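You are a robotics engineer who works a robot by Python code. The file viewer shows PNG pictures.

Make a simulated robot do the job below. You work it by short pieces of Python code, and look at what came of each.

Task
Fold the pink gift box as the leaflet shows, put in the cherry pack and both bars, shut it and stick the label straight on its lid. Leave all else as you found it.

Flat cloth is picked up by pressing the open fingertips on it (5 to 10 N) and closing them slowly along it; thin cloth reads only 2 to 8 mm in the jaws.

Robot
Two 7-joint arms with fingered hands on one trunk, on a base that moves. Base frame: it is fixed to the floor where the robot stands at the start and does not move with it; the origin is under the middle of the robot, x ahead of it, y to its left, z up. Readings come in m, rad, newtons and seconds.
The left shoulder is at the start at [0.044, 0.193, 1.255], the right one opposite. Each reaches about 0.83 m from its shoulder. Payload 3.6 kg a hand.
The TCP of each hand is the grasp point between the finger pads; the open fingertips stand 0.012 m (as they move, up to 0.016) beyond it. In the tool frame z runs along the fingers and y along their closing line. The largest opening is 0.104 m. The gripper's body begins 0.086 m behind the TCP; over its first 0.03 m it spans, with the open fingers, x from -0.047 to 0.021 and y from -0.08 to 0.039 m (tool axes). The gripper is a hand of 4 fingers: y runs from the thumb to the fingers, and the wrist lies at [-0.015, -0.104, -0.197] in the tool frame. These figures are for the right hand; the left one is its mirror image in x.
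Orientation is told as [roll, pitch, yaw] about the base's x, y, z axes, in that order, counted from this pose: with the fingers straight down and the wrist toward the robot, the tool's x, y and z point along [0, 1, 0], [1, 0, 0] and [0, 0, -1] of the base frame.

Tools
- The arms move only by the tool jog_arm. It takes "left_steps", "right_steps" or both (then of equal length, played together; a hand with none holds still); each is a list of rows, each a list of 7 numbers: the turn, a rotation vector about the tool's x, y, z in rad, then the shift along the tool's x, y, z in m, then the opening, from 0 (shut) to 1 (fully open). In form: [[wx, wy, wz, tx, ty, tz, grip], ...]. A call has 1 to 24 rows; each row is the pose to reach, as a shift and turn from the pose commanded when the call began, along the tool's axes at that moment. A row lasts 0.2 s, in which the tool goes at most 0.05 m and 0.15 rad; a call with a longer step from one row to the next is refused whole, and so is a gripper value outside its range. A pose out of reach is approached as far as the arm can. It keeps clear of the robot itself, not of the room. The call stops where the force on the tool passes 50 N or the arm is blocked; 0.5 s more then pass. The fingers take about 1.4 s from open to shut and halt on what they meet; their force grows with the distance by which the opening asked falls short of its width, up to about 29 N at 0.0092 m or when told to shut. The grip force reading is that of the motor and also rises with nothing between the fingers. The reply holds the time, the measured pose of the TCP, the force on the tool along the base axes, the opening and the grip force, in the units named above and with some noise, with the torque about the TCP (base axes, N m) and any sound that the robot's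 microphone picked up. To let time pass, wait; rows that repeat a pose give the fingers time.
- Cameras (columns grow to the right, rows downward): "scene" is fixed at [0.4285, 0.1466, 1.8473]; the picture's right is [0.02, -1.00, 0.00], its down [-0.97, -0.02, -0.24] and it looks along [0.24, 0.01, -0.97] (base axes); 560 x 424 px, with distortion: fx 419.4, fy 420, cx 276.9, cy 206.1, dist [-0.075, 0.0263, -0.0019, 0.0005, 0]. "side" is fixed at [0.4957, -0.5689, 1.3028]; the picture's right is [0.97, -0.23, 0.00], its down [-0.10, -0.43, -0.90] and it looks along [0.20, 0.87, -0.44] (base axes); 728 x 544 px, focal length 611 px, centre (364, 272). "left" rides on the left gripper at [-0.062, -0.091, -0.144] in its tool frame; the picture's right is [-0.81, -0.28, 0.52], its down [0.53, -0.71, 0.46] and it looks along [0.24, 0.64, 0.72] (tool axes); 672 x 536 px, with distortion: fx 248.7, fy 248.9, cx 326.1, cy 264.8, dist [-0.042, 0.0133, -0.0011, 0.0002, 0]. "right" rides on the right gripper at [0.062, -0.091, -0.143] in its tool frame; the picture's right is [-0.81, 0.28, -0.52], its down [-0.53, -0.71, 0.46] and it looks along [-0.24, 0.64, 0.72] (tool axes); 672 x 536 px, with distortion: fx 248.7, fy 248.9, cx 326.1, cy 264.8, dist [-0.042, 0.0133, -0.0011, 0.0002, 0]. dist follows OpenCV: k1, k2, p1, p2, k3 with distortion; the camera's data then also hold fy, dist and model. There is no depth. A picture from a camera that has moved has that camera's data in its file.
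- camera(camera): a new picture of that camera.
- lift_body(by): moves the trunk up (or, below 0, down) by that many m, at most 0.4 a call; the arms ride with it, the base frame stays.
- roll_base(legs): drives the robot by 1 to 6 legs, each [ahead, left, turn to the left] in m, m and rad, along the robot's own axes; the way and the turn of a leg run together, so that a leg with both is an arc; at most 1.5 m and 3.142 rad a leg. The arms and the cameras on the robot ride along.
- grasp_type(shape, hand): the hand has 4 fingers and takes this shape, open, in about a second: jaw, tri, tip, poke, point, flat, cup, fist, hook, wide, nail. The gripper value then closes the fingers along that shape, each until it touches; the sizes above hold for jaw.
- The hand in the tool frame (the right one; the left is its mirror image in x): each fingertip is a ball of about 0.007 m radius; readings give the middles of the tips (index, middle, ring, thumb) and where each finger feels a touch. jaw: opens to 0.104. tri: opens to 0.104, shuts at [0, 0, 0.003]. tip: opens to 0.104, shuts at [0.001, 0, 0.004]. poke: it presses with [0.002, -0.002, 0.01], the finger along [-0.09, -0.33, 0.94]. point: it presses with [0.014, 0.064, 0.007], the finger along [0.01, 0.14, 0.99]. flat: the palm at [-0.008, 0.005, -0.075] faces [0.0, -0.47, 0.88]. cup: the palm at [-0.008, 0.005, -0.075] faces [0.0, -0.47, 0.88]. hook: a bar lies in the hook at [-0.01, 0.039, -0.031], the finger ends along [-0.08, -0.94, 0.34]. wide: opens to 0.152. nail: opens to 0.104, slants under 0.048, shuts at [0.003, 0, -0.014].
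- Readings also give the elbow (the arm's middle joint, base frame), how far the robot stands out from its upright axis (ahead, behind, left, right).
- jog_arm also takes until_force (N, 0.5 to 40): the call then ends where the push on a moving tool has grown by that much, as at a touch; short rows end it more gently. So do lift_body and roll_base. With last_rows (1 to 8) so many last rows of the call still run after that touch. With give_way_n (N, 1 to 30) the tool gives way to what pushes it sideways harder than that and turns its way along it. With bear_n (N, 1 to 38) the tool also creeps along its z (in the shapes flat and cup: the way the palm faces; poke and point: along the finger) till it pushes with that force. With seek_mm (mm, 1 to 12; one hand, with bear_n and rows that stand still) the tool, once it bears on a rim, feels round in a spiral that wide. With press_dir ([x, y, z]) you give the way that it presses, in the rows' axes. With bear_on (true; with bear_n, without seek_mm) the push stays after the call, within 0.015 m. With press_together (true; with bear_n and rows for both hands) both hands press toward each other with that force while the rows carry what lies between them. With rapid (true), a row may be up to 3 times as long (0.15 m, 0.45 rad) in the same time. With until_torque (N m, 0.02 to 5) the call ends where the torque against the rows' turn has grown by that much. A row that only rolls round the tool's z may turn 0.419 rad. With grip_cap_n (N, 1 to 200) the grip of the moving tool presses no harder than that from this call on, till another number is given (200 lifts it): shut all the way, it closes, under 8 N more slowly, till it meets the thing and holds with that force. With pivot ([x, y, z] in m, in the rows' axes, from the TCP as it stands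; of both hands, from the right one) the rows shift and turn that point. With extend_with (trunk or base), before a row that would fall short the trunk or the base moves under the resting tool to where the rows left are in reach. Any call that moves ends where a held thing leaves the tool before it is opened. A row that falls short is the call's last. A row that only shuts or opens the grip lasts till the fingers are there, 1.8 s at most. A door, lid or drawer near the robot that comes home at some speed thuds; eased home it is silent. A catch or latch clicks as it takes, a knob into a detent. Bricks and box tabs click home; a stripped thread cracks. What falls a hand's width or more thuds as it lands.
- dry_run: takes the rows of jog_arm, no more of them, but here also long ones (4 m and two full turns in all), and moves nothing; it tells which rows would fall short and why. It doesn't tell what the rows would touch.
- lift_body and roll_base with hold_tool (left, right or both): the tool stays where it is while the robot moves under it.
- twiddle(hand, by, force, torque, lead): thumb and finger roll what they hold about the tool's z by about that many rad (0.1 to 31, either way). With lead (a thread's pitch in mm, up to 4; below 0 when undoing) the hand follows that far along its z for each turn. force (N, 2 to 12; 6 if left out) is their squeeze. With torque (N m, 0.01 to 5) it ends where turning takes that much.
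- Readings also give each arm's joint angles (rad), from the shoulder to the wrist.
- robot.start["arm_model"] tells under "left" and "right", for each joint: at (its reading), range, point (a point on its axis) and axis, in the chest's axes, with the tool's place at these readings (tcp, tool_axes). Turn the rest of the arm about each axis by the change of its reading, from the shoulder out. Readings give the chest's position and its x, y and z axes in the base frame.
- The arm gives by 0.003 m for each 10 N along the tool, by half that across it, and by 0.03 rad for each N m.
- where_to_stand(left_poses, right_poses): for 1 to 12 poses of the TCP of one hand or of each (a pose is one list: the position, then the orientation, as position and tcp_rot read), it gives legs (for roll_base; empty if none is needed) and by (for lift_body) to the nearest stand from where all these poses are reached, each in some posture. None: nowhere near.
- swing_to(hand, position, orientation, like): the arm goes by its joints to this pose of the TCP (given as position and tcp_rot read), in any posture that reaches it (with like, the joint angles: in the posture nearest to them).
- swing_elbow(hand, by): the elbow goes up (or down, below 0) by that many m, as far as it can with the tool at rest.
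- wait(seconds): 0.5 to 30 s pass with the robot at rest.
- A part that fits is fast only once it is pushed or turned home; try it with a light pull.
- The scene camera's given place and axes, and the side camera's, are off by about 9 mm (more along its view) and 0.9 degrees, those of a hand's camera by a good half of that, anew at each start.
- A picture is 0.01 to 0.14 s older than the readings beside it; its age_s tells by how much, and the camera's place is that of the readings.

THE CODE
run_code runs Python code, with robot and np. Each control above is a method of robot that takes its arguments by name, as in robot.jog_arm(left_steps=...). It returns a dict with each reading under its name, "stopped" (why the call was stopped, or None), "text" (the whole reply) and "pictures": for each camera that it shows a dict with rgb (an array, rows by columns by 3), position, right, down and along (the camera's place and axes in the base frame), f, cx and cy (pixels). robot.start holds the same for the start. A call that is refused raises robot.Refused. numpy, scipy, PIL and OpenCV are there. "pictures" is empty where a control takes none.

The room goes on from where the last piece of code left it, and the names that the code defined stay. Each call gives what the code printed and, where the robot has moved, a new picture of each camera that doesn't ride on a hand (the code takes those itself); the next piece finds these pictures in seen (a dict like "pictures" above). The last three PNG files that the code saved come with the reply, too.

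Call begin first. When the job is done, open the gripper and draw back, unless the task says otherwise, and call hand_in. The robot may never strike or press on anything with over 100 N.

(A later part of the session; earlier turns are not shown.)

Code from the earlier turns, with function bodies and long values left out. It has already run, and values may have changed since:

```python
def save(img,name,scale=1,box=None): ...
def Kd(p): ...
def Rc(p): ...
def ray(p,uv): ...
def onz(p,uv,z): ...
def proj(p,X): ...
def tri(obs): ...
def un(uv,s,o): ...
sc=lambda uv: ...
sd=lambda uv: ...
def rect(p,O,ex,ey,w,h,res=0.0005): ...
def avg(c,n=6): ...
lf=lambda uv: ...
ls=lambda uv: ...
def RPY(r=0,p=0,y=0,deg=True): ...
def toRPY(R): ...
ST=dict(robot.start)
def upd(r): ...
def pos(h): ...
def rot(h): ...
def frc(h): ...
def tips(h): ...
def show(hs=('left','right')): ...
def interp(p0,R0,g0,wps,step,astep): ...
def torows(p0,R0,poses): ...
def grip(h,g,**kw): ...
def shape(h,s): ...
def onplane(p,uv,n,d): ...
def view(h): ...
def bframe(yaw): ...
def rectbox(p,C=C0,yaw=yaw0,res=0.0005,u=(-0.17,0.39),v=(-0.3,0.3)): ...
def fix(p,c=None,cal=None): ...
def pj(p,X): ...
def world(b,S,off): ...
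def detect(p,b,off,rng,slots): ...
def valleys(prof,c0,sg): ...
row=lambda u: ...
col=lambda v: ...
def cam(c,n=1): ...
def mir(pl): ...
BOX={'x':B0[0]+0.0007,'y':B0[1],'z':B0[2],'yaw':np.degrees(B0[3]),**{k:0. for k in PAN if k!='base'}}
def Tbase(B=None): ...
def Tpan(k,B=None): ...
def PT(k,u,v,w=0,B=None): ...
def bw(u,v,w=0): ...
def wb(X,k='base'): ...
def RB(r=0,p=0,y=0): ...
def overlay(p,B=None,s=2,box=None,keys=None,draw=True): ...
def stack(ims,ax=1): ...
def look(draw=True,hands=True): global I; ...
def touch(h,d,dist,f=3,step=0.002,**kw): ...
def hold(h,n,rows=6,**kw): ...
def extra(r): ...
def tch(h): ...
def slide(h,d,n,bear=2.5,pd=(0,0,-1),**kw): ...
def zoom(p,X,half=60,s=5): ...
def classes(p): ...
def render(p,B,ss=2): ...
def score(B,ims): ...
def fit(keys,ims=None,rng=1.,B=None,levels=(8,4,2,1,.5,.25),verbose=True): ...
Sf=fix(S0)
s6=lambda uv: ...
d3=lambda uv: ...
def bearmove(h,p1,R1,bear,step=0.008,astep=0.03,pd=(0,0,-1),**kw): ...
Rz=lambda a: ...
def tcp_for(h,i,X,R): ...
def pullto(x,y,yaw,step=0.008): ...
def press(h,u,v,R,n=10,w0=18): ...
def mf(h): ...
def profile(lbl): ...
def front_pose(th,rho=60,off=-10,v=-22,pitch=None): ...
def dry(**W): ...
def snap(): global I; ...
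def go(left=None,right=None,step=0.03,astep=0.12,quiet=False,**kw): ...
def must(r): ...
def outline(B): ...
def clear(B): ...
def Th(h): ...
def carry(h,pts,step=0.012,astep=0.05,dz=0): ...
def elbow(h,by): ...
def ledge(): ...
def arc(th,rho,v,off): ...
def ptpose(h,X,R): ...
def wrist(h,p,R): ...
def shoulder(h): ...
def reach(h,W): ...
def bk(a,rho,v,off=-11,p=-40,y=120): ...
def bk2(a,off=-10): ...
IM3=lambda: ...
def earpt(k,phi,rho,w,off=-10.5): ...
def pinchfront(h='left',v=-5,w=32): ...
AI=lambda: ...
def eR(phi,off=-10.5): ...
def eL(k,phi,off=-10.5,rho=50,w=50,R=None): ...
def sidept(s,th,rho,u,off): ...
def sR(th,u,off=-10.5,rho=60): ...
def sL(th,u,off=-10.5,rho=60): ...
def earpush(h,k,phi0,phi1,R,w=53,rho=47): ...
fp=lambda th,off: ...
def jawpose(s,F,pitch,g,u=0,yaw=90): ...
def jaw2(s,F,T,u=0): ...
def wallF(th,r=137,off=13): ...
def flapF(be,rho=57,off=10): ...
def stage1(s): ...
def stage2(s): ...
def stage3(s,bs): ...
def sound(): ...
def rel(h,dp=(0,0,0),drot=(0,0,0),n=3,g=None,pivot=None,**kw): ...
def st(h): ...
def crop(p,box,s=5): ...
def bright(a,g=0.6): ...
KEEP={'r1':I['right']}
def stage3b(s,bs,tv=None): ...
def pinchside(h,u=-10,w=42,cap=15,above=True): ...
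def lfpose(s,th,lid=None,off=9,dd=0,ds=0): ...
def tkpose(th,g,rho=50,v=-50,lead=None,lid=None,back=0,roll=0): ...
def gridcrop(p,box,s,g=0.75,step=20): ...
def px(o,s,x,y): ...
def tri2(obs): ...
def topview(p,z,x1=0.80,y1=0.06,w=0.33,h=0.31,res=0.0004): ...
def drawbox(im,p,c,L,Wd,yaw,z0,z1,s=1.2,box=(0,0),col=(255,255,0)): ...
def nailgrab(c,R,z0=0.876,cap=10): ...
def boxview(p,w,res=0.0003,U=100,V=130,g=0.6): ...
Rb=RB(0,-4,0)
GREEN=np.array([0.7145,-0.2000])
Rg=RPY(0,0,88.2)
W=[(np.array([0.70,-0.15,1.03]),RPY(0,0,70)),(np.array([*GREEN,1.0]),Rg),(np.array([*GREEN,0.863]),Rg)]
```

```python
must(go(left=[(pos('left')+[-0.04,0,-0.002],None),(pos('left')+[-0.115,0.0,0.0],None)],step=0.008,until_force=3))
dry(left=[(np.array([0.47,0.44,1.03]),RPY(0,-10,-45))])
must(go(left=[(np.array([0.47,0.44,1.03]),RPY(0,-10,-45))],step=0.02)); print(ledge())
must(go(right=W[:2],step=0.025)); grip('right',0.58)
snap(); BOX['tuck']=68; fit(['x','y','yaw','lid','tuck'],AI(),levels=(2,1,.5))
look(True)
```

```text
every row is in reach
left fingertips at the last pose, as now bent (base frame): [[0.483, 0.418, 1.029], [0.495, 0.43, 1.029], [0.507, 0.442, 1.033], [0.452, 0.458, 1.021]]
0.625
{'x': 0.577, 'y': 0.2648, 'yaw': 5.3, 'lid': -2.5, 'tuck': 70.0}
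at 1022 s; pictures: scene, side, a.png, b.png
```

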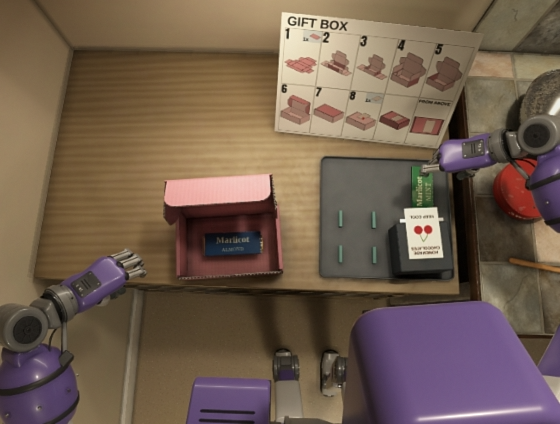

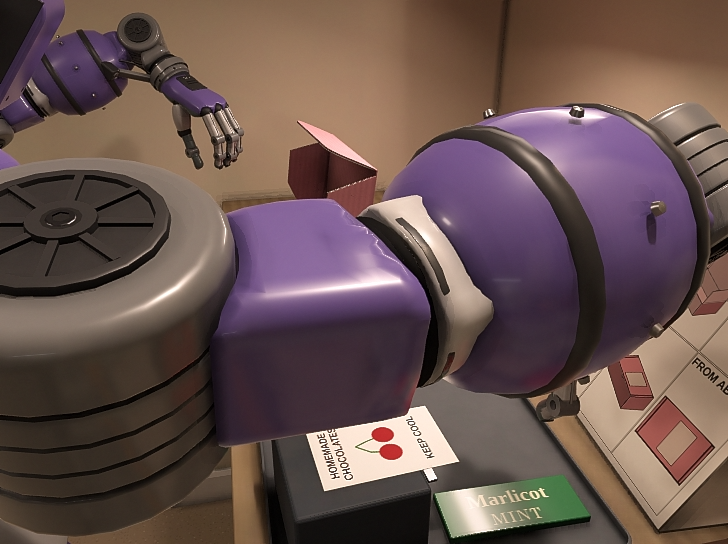

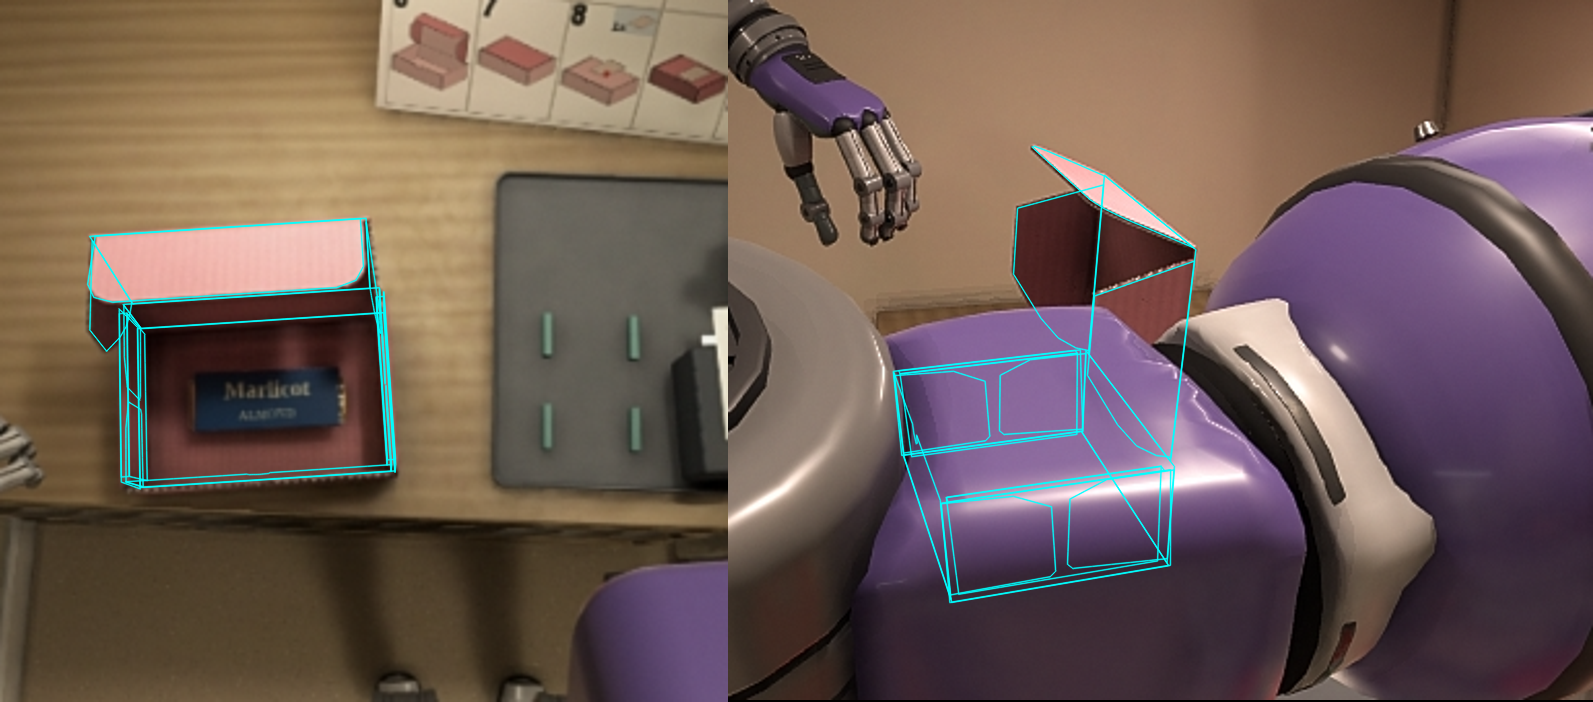

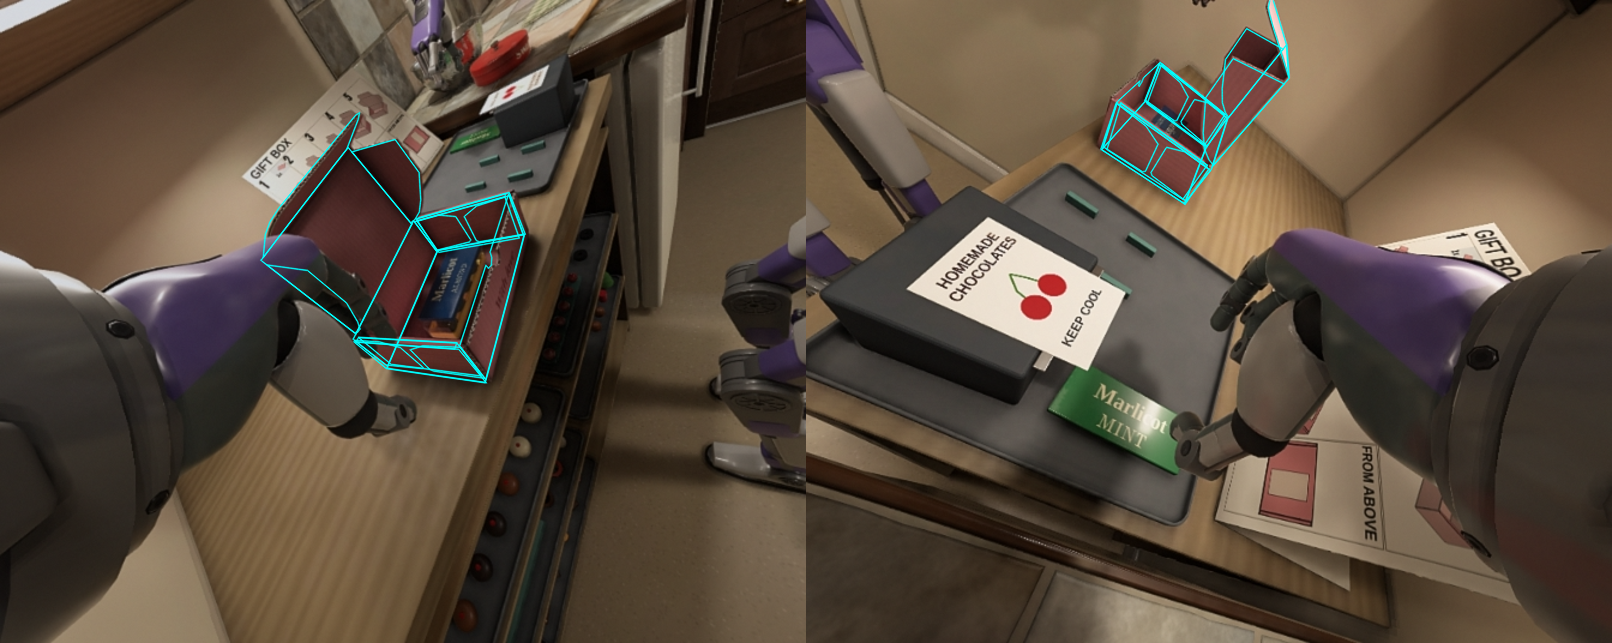

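```python
BOX.update(x=0.573,y=0.2648,yaw=4.6,lid=-4)
KEEP['lab1']=I['right']
save(stack([topview(I['right'],0.872,x1=0.81,y1=-0.10,w=0.2,h=0.2,res=0.0003),topview(I['side'],0.872,x1=0.81,y1=-0.10,w=0.2,h=0.2,res=0.0003),topview(Sf,0.872,x1=0.81,y1=-0.10,w=0.2,h=0.2,res=0.0003)]),'a.png')
```

```text
at 1022 s; pictures: none, as the robot has not moved
```

View a.png

```text
The path a.png is not an absolute path, it should start with `/`. Maybe you meant /a.png?
```

```python
a=stack([topview(I['right'],0.872,x1=0.81,y1=-0.10,w=0.2,h=0.2,res=0.0003),topview(I['side'],0.872,x1=0.81,y1=-0.10,w=0.2,h=0.2,res=0.0003)]); print(a.shape)
save(a,'c.png')
```

```text
(667, 1334, 3)
at 1022 s; pictures: c.png
```

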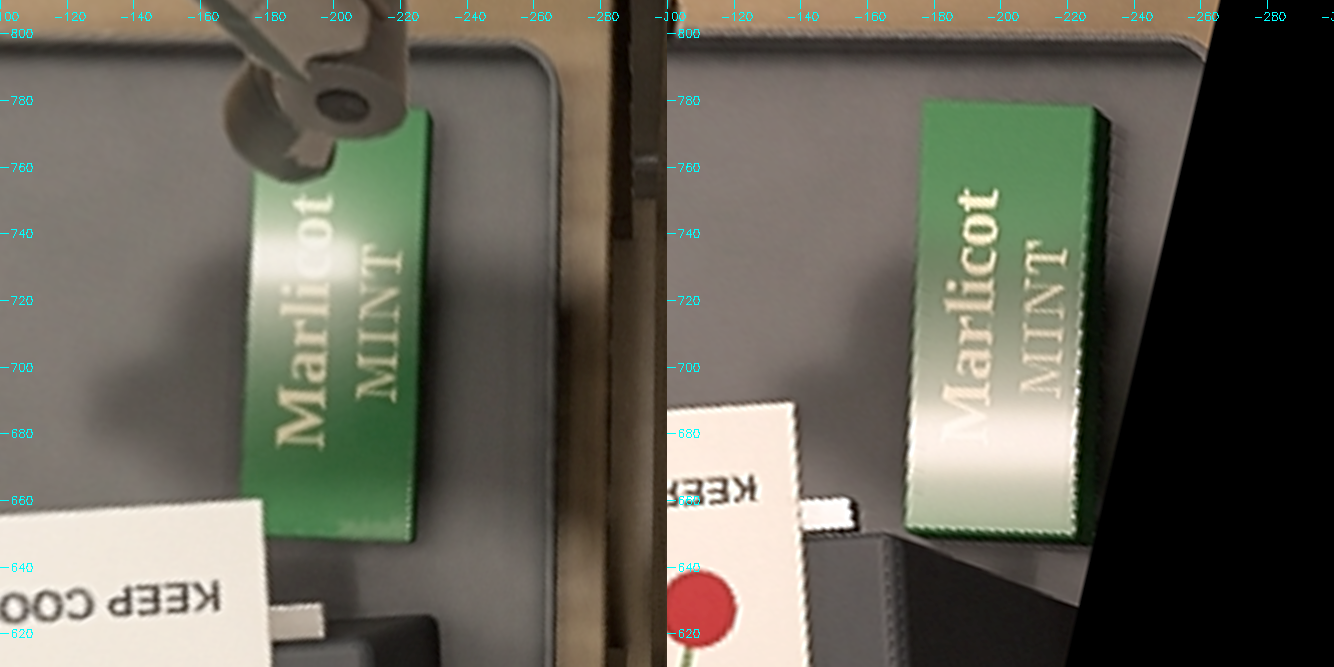

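```python
GREEN=np.array([0.7142,-0.2003]); Rg=RPY(0,0,87.6)
must(go(right=[(np.array([*GREEN,0.91]),Rg)],step=0.02,until_force=4))
r=go(right=[(np.array([GREEN[0],GREEN[1]+0.0005,0.885]),Rg),(np.array([GREEN[0],GREEN[1]+0.001,0.8715]),Rg)],step=0.004,until_force=2); print(r['stopped'],pos('right'),tch('right'),ST['right_elbow'])
if not r['stopped']:
    r=go(right=[(pos('right')+[0.001,0.029,0],Rg)],step=0.004,until_force=3); print(r['stopped'],pos('right'),tch('right'))
    go(right=[(pos('right')+[0,-0.004,0],Rg),(pos('right')+[0,-0.004,0.03],Rg)],step=0.006)
I['right']=cam('right'); snap()
save(stack([topview(I['right'],0.872,x1=0.81,y1=-0.10,w=0.2,h=0.2,res=0.0003),topview(I['side'],0.872,x1=0.81,y1=-0.10,w=0.2,h=0.2,res=0.0003)]),'a.png')
```

```text
None [ 0.7134 -0.2001  0.8707] [] [0.4476, -0.3566, 1.137]
None [ 0.7154 -0.1708  0.8712] []
at 1032 s; pictures: scene, side, a.png
```

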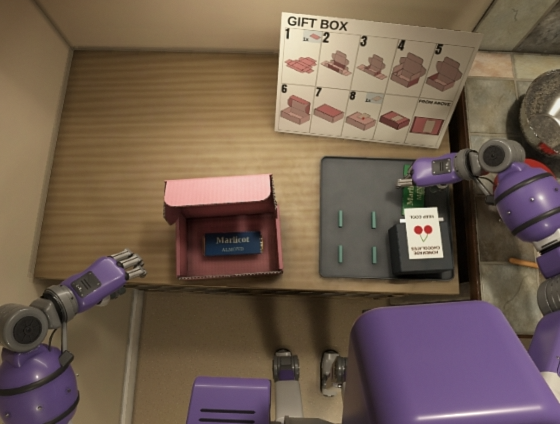

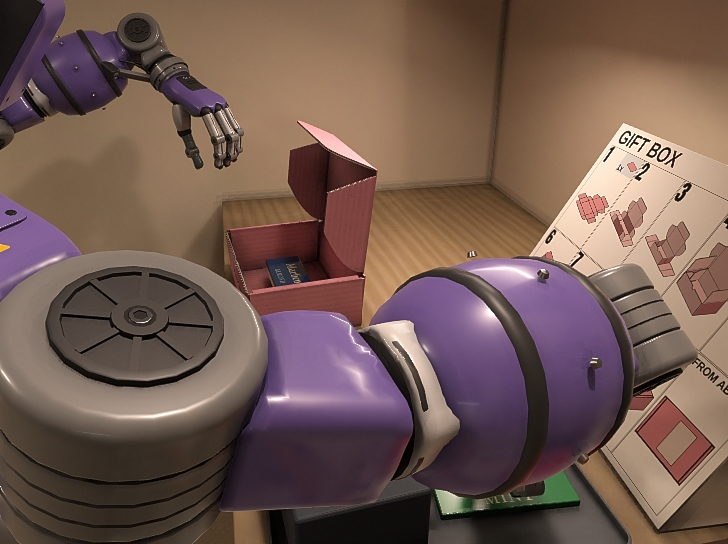

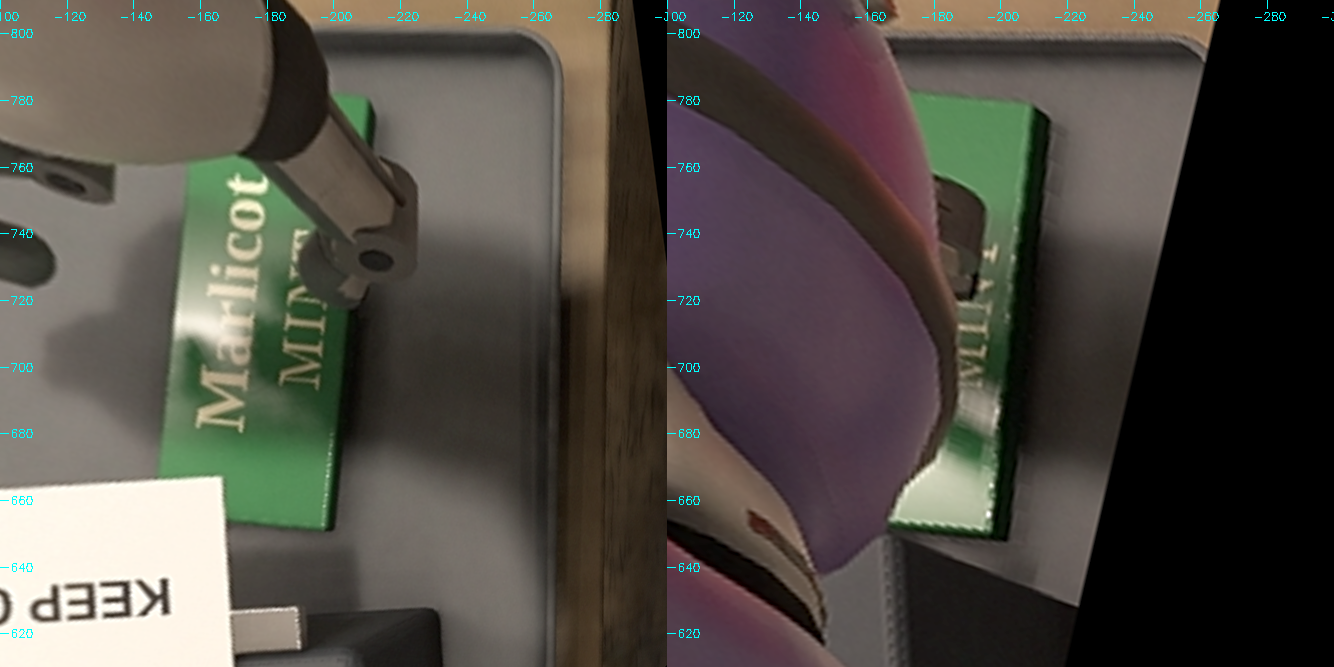

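```python
GREEN=np.array([0.7172,-0.1783]); Rg=RPY(0,1.2,84.6)
ok=nailgrab(GREEN,Rg); pb=pos('right')
if ok:
    go(right=[(pos('right')+[0,0,0.016],None)],step=0.004); print(mf('right'),ST['right_grip_width'],tch('right'))
    p_=pos('right'); A0=cam('right')
    go(right=[(p_+[0.008,0.03,0.003],None),(p_+[0.005,0.07,0.005],None)],step=0.02); upd(robot.wait(seconds=2)); print(ST['right_grip_width'],tch('right'))
I['right']=cam('right'); z_=pos('right')[2]+0.001
b=drawbox(bright(crop(I['right'],(150,220,460,500),2.8)).copy(),I['right'],pos('right')[:2],0.051,0.130,84.6,z_,z_+0.008,2.8,(150,220))
save(stack([bright(crop(A0,(150,220,460,500),2.8)),b]),'a.png')
```

```text
True [ 0.7168 -0.178   0.8688] [-0.05 -0.11  0.83] ['right_touch: [[0.0027, 0.0374, 0.004], -, -, -]']
[ 0.7168 -0.1778  0.8681] [-0.4  0.6  3.5] ['right_touch: [[0.0028, 0.0368, 0.0027], -, -, -]']
[ 0.7176 -0.1781  0.8631] [ 0.1 -0.3  1.4] 0.0525 4.0 ['right_touch: [[0.0, 0.0245, -0.0103], -, -, [0.0, -0.0264, -0.0072]]'] []
[ 0.7179 -0.1781  0.8629] [-0.1  0.2  2.3] 0.0519 10.1 ['right_touch: [[0.0013, 0.0252, -0.0111], -, -, [-0.0004, -0.0276, -0.0073]]'] []
[-0.16 -0.1  -0.34] 0.0519 ['right_touch: [[0.0011, 0.0254, -0.0109], -, -, [-0.0023, -0.027, -0.0033]]']
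0.0519 ['right_touch: [[0.0012, 0.0252, -0.0115], -, -, [-0.0024, -0.0272, -0.0037]]']
at 1048 s; pictures: scene, side, a.png
```

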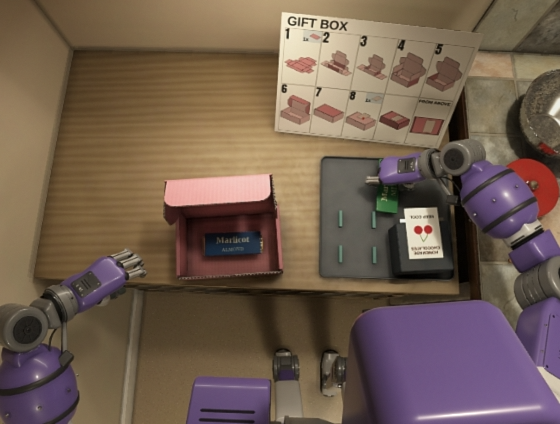

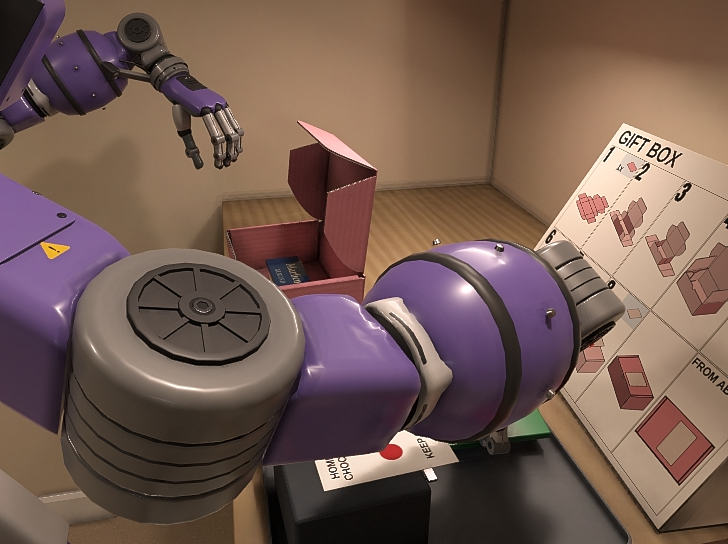

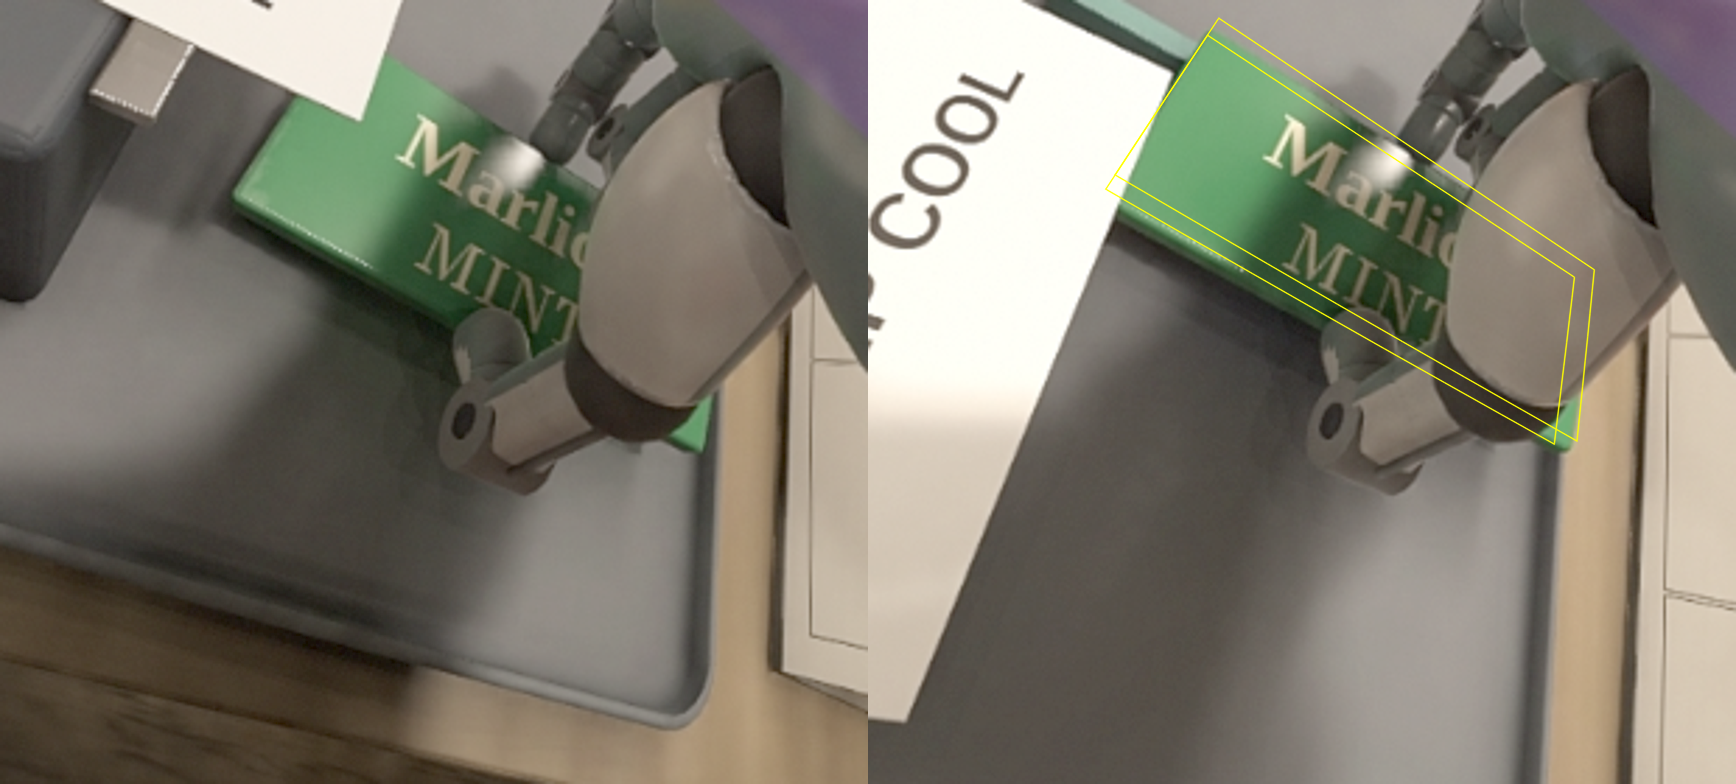

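```python
p_=pos('right')
must(go(right=[(p_+[0.004,0.01,0.012],None),(p_+[0.004,0.05,0.022],None),(np.array([0.71,-0.04,0.975]),RPY(0,3,70)),(np.array([0.68,-0.03,0.975]),RPY(0,4,40))],step=0.012,astep=0.08)); print(ST['right_grip_width'],tch('right'))
must(go(left=[(np.array([0.47,0.45,1.03]),RPY(0,-10,-35))],step=0.02))
upd(robot.roll_base(legs=[[-0.11,0.125,0]],hold_tool='both')); print(ST['robot x, y, heading'],ledge(),extra(ST))
Rb=RB(0,5,0)
must(go(right=[(bw(-72,-200,105),Rb)],step=0.015,astep=0.08)); print(ST['right_grip_width'],tch('right'))
snap(); fit(['x','y','yaw','lid','tuck'],AI(),levels=(1,.5))
look(True)
```

```text
0.0528 ['right_touch: [[-0.0002, 0.0249, -0.0094], -, -, [-0.0035, -0.0256, -0.0036]]']
[0.0655, 0.1419, -0.003] 0.703 []
!! left side near wall [0.517, 0.26, 0.561, 0.449] [0.0932, 0.6347, 1.1514]
0.0522 ['right_touch: [[0.0012, 0.0248, -0.0112], -, -, [-0.0023, -0.0264, -0.0039]]']
{'x': 0.574, 'y': 0.2653, 'yaw': 4.9, 'lid': -4.0, 'tuck': 71.5}
at 1060 s; pictures: scene, side, a.png, b.png
```

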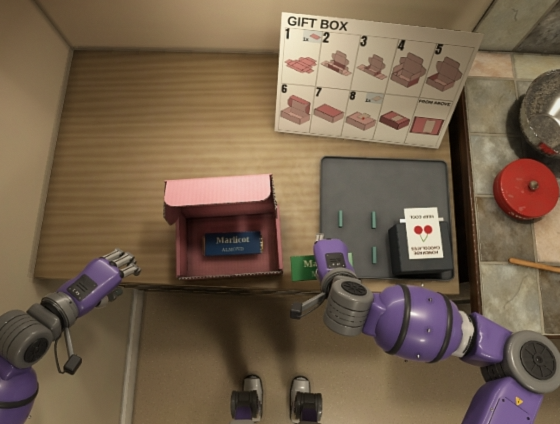

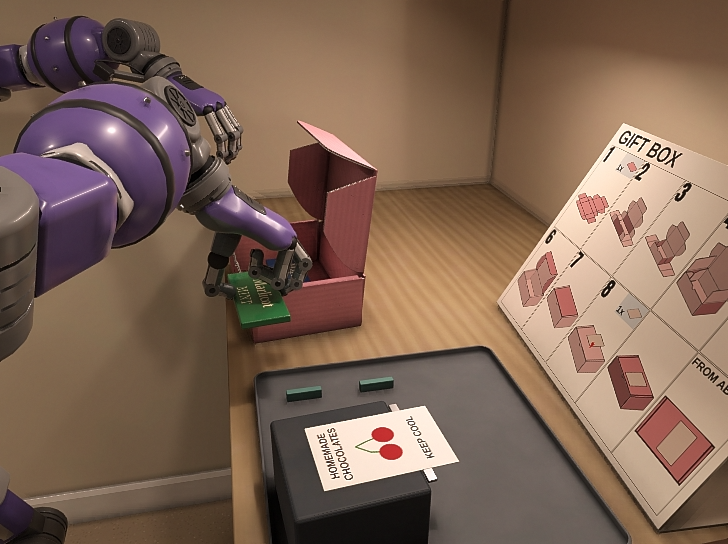

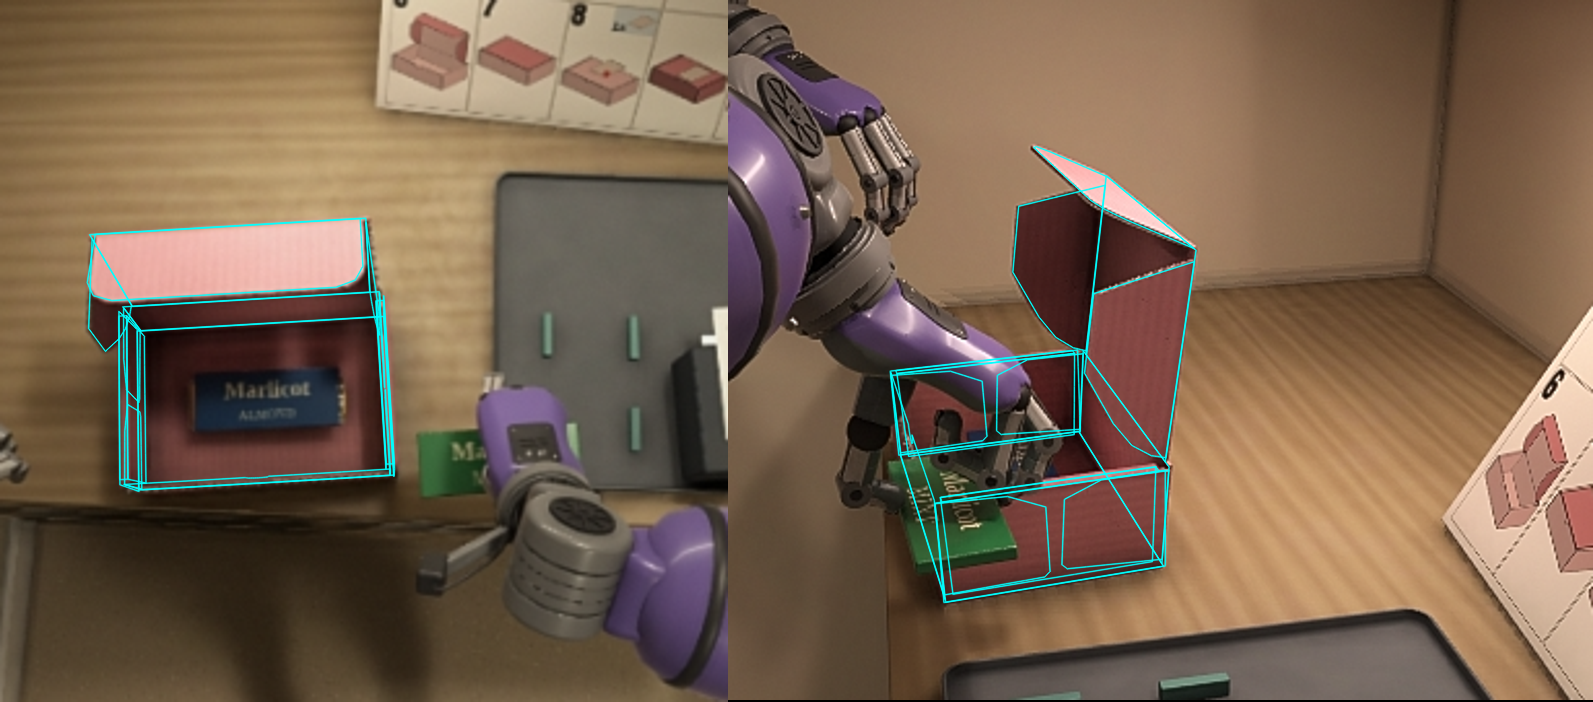

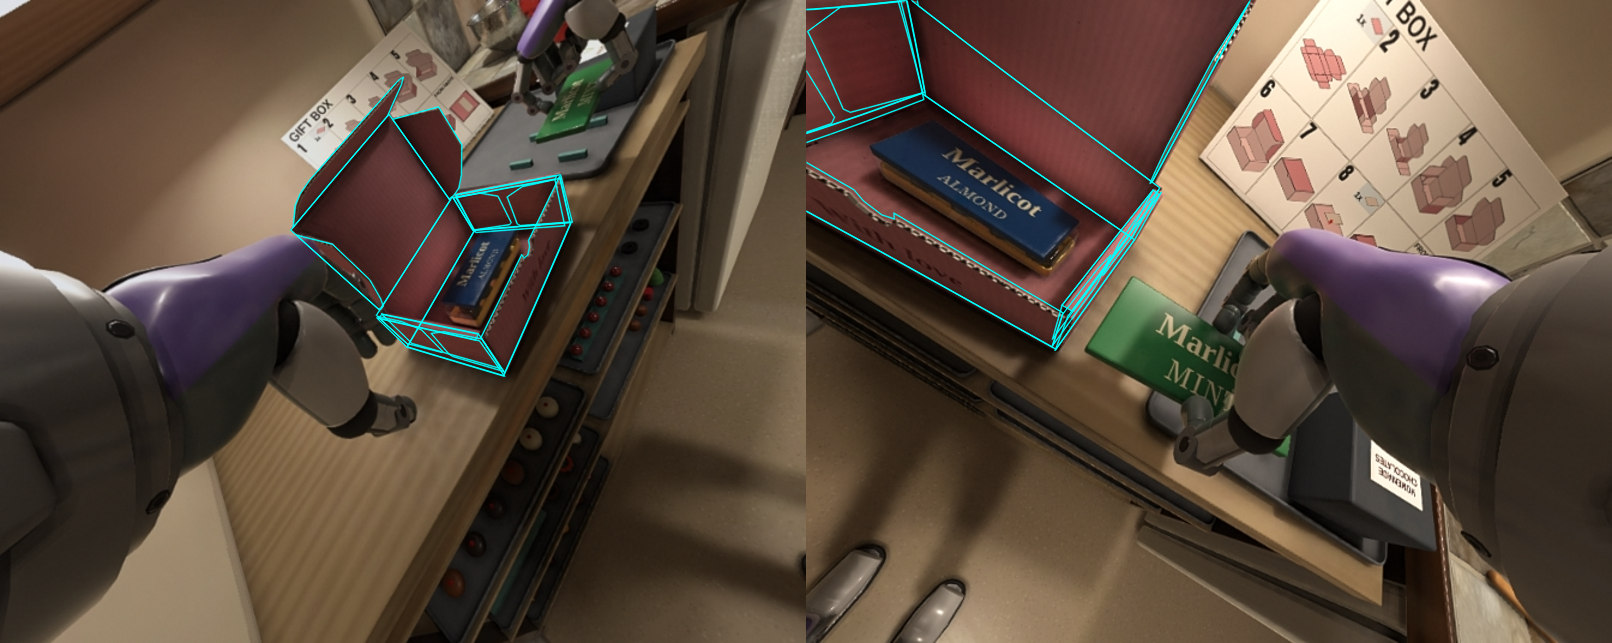

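```python
must(go(left=[(np.array([0.49,0.45,1.03]),RPY(0,-5,-45))],step=0.02)); elbow('left',-0.06); print(ledge())
must(go(right=[(bw(-74,-60,100),Rb),(bw(-50,-12,97),Rb),(bw(-15,-9,93),Rb)],step=0.012,until_force=3)); print(ST['right_grip_width'],tch('right'))
must(go(right=[(bw(-4,-7,80),Rb),(bw(-3,-6.5,48),Rb)],step=0.008,until_force=3))
r=touch('right',[0,0,-1],0.014,1.2,0.0007,quiet=True); print(r['stopped'],wb(pos('right')).round(1),mf('right'),tch('right'))
if r['stopped'] and wb(pos('right'))[2]<42:
    grip('right',0.6); print(tch('right'))
    must(go(right=[(bw(-3,-6,66),Rb),(bw(-16,-9,98),Rb),(bw(-50,-12,102),Rb)],step=0.012,until_force=3))
    KEEP['in3']=cam('right')
    must(go(right=[(bw(-76,-70,105),Rb),(bw(-76,-200,112),Rb)],step=0.025))
    snap(); save(stack([boxview(I['scene'],46),boxview(KEEP['in3'],46)]),'c.png')
look(True)
```

```text
!! left side near wall [0.517, 0.26, 0.569, 0.45] [0.1424, 0.6467, 1.2199]
elbow left [0.1459, 0.6359, 1.1646] [] left edge 0.705
0.705
!! left side near wall [0.56, 0.26, 0.563, 0.26] [0.1467, 0.6373, 1.1646]
0.0522 ['right_touch: [[0.0009, 0.0246, -0.0115], -, -, [-0.0027, -0.0272, -0.0033]]']
!! left side near wall [0.573, 0.26, 0.563, 0.26] [0.1467, 0.6373, 1.1646]
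!! left side near wall [0.572, 0.26, 0.563, 0.26] [0.1467, 0.6373, 1.1646]
stopped in row 18 (right hand): the force on the tool changed by as much as was asked; the commanded pose now lies on the row's line, as far along as the tool got [-3.4 -7.  36.7] [ 0.08  0.15 -0.04] ['right_touch: [[0.0018, 0.0246, -0.0112], -, -, [-0.0026, -0.0267, -0.0043]]']
[]
!! left side near wall [0.524, 0.26, 0.563, 0.262] [0.1467, 0.6373, 1.1646]
!! left side near wall [0.513, 0.26, 0.563, 0.45] [0.1467, 0.6373, 1.1646]
at 1087 s; pictures: scene, side, c.png, a.png, b.png
```

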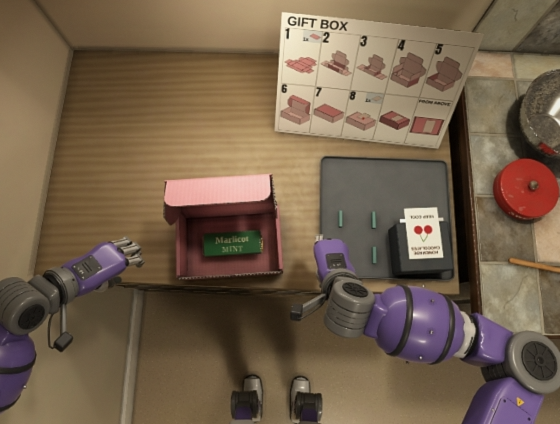

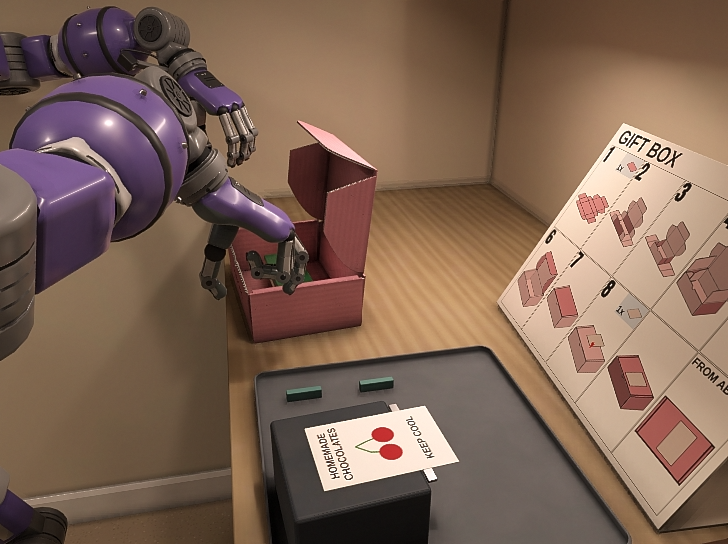

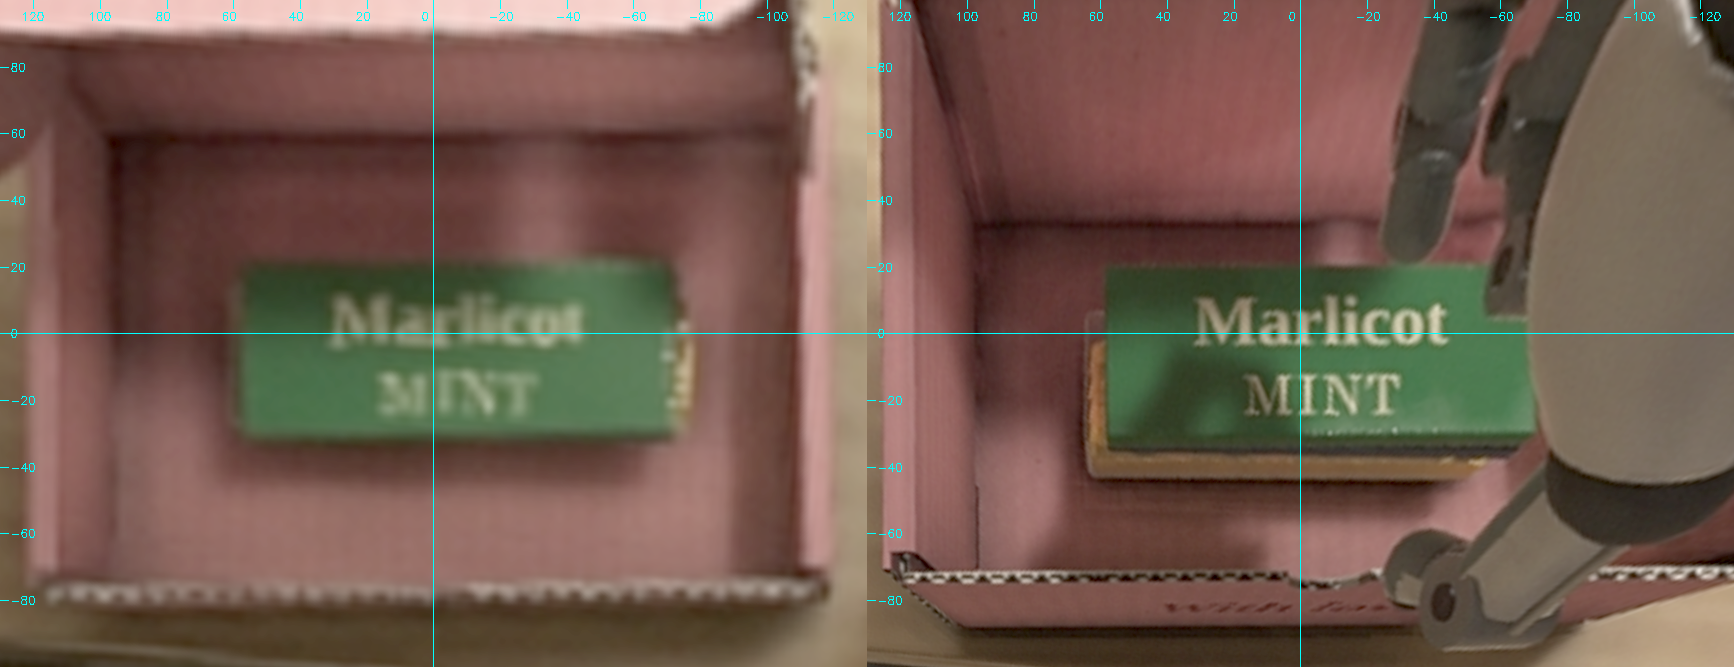

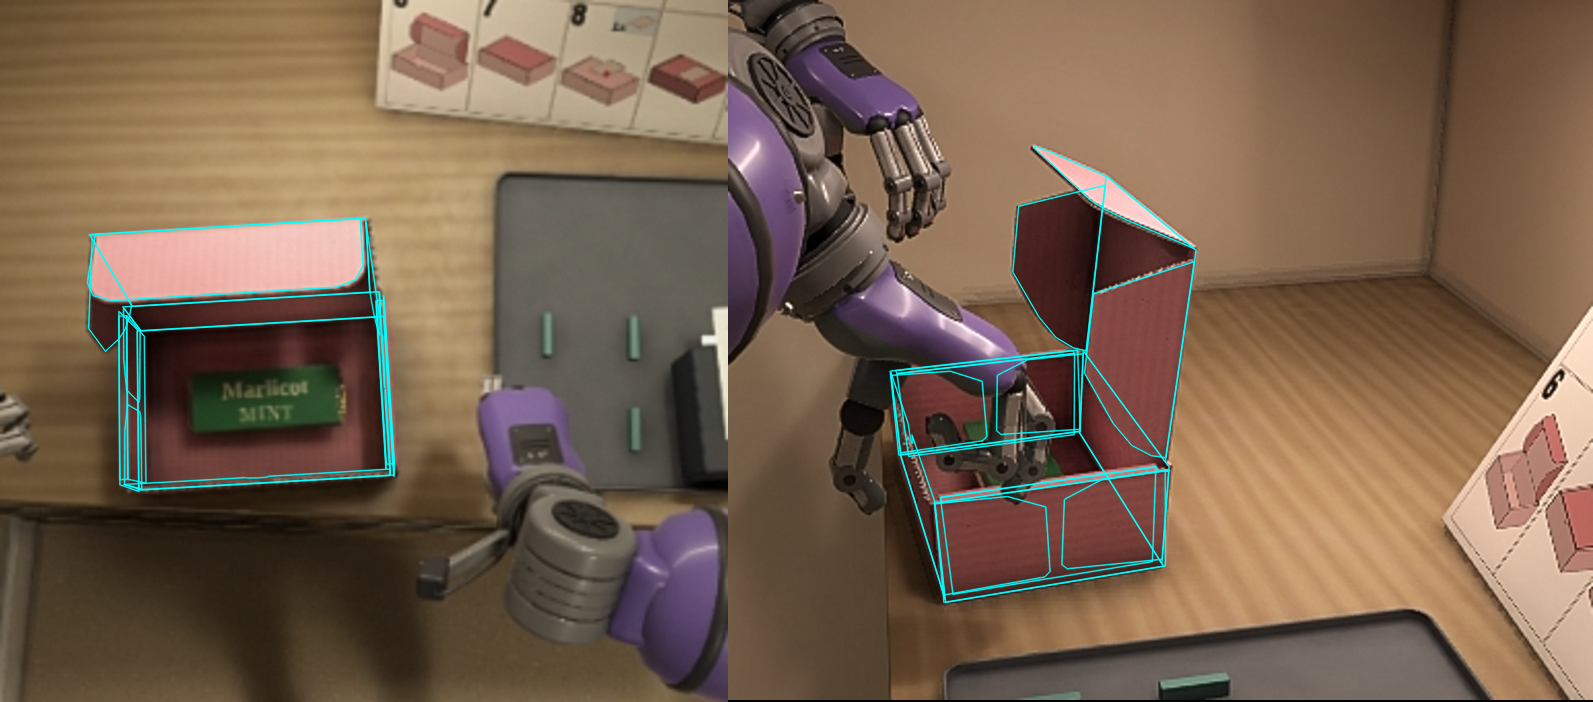

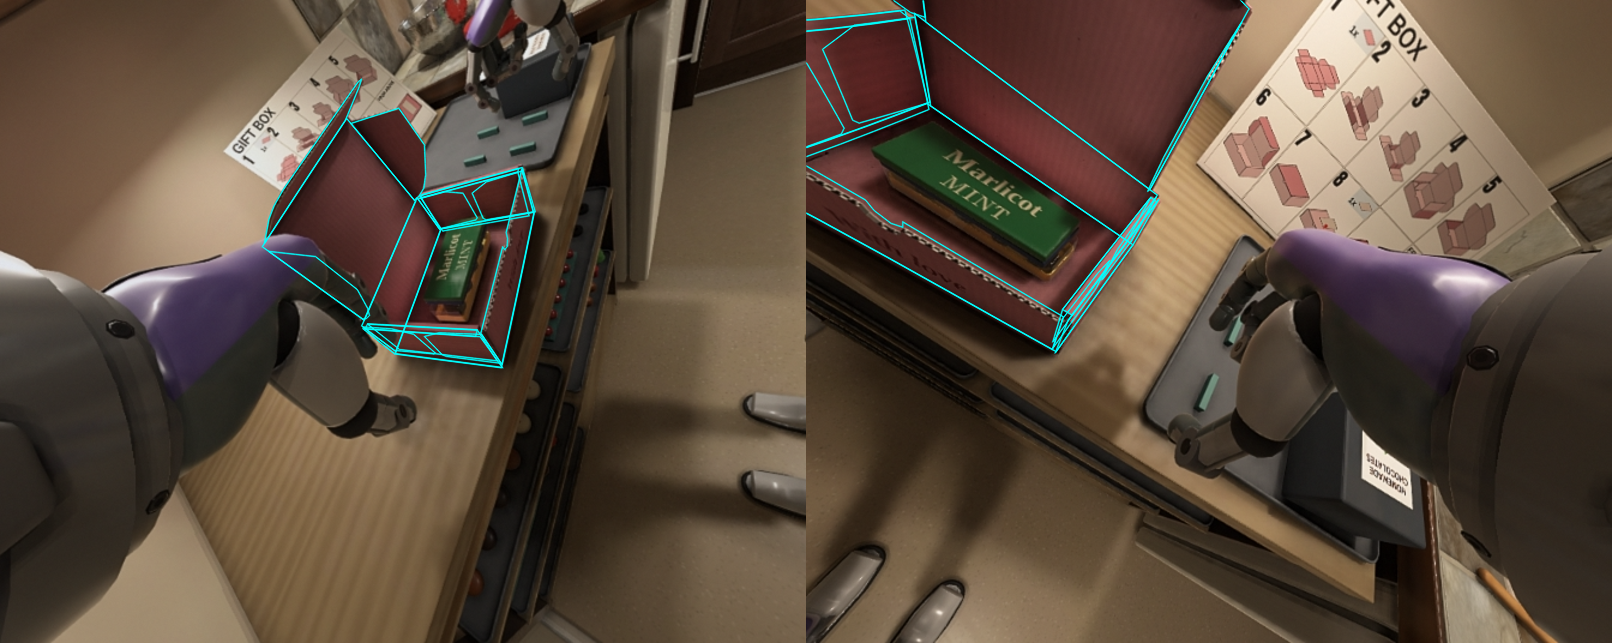

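```python
BOX.update(front=85.5,x=0.5735,y=0.265,yaw=4.7)
def straddle(phi,th,v=-50,sf=125,rho=42,of=8,ot=9.5,dz=0):
    B=dict(BOX,lid=phi+90-BOX['back'],tuck=th)
    Fp=wb(PT('lid',147+sf,v,-1.35-of,B)); Tp=wb(PT('tuck',291.3+rho,v,-1.35-ot,B))
    D=np.hypot(Fp[0]-Tp[0],Fp[2]-Tp[2]); pit=np.degrees(np.arctan2(Tp[2]-Fp[2],Fp[0]-Tp[0])); R=RB(0,pit,0)
    return (bw(*((Fp+Tp)/2))-R@np.array([0,0,0.0035+dz/1000]),R,float(np.clip((D-15)/104,0,1)))
TH=lambda phi: np.interp(phi,[-8,5,40,54,70],[74,86,88,100,101])
WS=[straddle(-8,72,of=16,ot=16,dz=45),straddle(-8,72,of=16,ot=16)]+[straddle(p,TH(p)) for p in (-8,0,10,20,30,40,50,60,68)]
for w in WS: print(wb(w[0]).round(0),round(np.degrees(np.arcsin(-(Rz(-BOX['yaw'])@w[1][:,2])[0])),1),round(w[2],2))
reach('left',WS); dry(left=WS)
Rs=RB(0,0,45); BS=(bw(88,-88,50)-Rs@np.array([0.006,0.059,0.003]),Rs,1.0)
reach('right',[BS]); dry(right=[(BS[0]+[0.02,-0.06,0.05],Rs),BS])
```

```text
[128. -50. 251.] 51.0 0.53
[ 93. -50. 222.] 51.0 0.53
[ 87. -50. 219.] 49.2 0.44
[ 65. -50. 217.] 36.0 0.43
[ 40. -50. 211.] 22.6 0.42
[ 16. -50. 201.] 12.2 0.42
[ -5. -50. 188.] 1.8 0.42
[-24. -50. 172.] -8.6 0.42
[-38. -50. 149.] -24.8 0.4
[-49. -50. 127.] -37.5 0.39
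[-55. -50. 108.] -45.9 0.39
wrist dist [0.689, 0.652, 0.64, 0.572, 0.497, 0.436, 0.38, 0.333, 0.299, 0.302, 0.322]
left hand would fall short: row 1, 2, 3 (row 1: the arm is stretched; short by 0.065 m and 0.262 rad; another posture of the arm reaches the last pose; with extend_with the robot looks for a place from which the rows are in reach)
left fingertips at the last pose, as now bent (base frame): [[0.543, 0.206, 0.987], [0.541, 0.223, 0.987], [0.538, 0.24, 0.991], [0.506, 0.209, 0.951]]
wrist dist [0.497]
every row is in reach
right fingertips at the last pose, as now bent (base frame): [[0.661, 0.164, 0.918], [0.641, 0.127, 0.963], [0.651, 0.114, 0.971], [0.61, 0.106, 0.92]]
at 1087 s; pictures: scene, side
```

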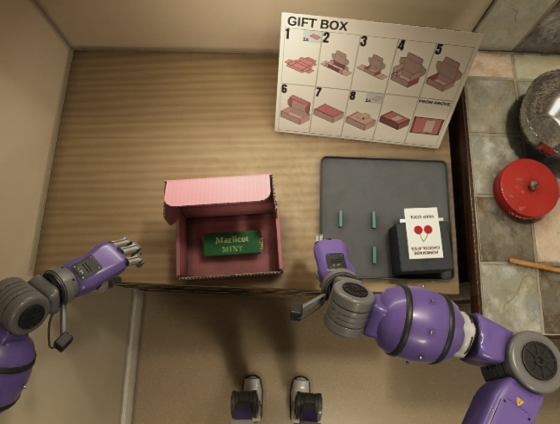

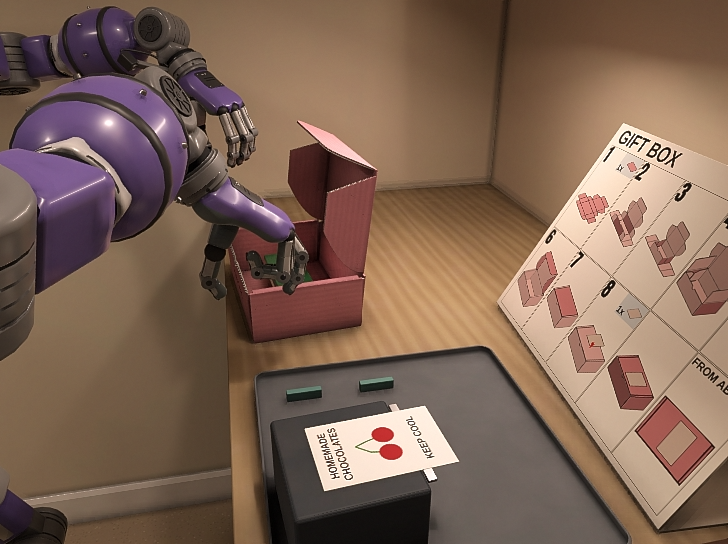

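```python
shape('right','jaw')
must(go(right=[(bw(-77.5,-62,108),RB(0,0,0),0.3)],step=0.025))
must(go(right=[(bw(-77.5,-62,48),RB(0,0,0),0.3)],step=0.012,until_force=3)); grip('right',0,grip_cap_n=12); print(tch('right'),frc('right'))
def lidfing(phi,pitch,g=1.0,v=35,sf=124,of=8,up=0):
    B=dict(BOX,lid=phi+90-BOX['back']); R=RB(0,pitch,0)
    return (PT('lid',147+sf,v,-1.35-of,B)-R@np.array([0,(7+52*g)/1000,0.004])+[0,0,up/1000],R,g)
WL=[(np.array([0.52,0.38,1.16]),RPY(0,0,-15),1.0),lidfing(-8,5,of=20,up=85),lidfing(-8,5,of=20)]
WM=[lidfing(p,5-0.5*(p+8)) for p in (-8,0,10,20,30)]
reach('left',WL+WM); dry(left=WL+WM)
must(go(left=WL[:2],step=0.025)); must(go(left=WL[2:],step=0.012,until_force=3))
snap(); fit(['x','y','yaw','lid','tuck'],AI(),levels=(1,.5),B=dict(BOX))
look(True)
```

```text
!! left side near wall [0.494, 0.26, 0.563, 0.315] [0.1467, 0.6373, 1.1646]
!! left side near wall [0.494, 0.26, 0.563, 0.311] [0.1467, 0.6373, 1.1646]
['right_touch: [[0.0045, 0.0019, 0.0048], [-0.0105, 0.0026, 0.0042], [-0.0279, 0.0017, -0.0001], [-0.0002, -0.001, 0.0035]]'] [-0.1  1.5 -0.2]
wrist dist [0.339, 0.441, 0.43, 0.418, 0.387, 0.348, 0.313, 0.283]
every row is in reach
left fingertips at the last pose, as now bent (base frame): [[0.562, 0.293, 1.039], [0.56, 0.31, 1.039], [0.559, 0.327, 1.043], [0.512, 0.295, 1.027]]
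{'x': 0.5725, 'y': 0.264, 'yaw': 4.4, 'lid': -4.0, 'tuck': 72.5}
at 1103 s; pictures: scene, side, a.png, b.png
```

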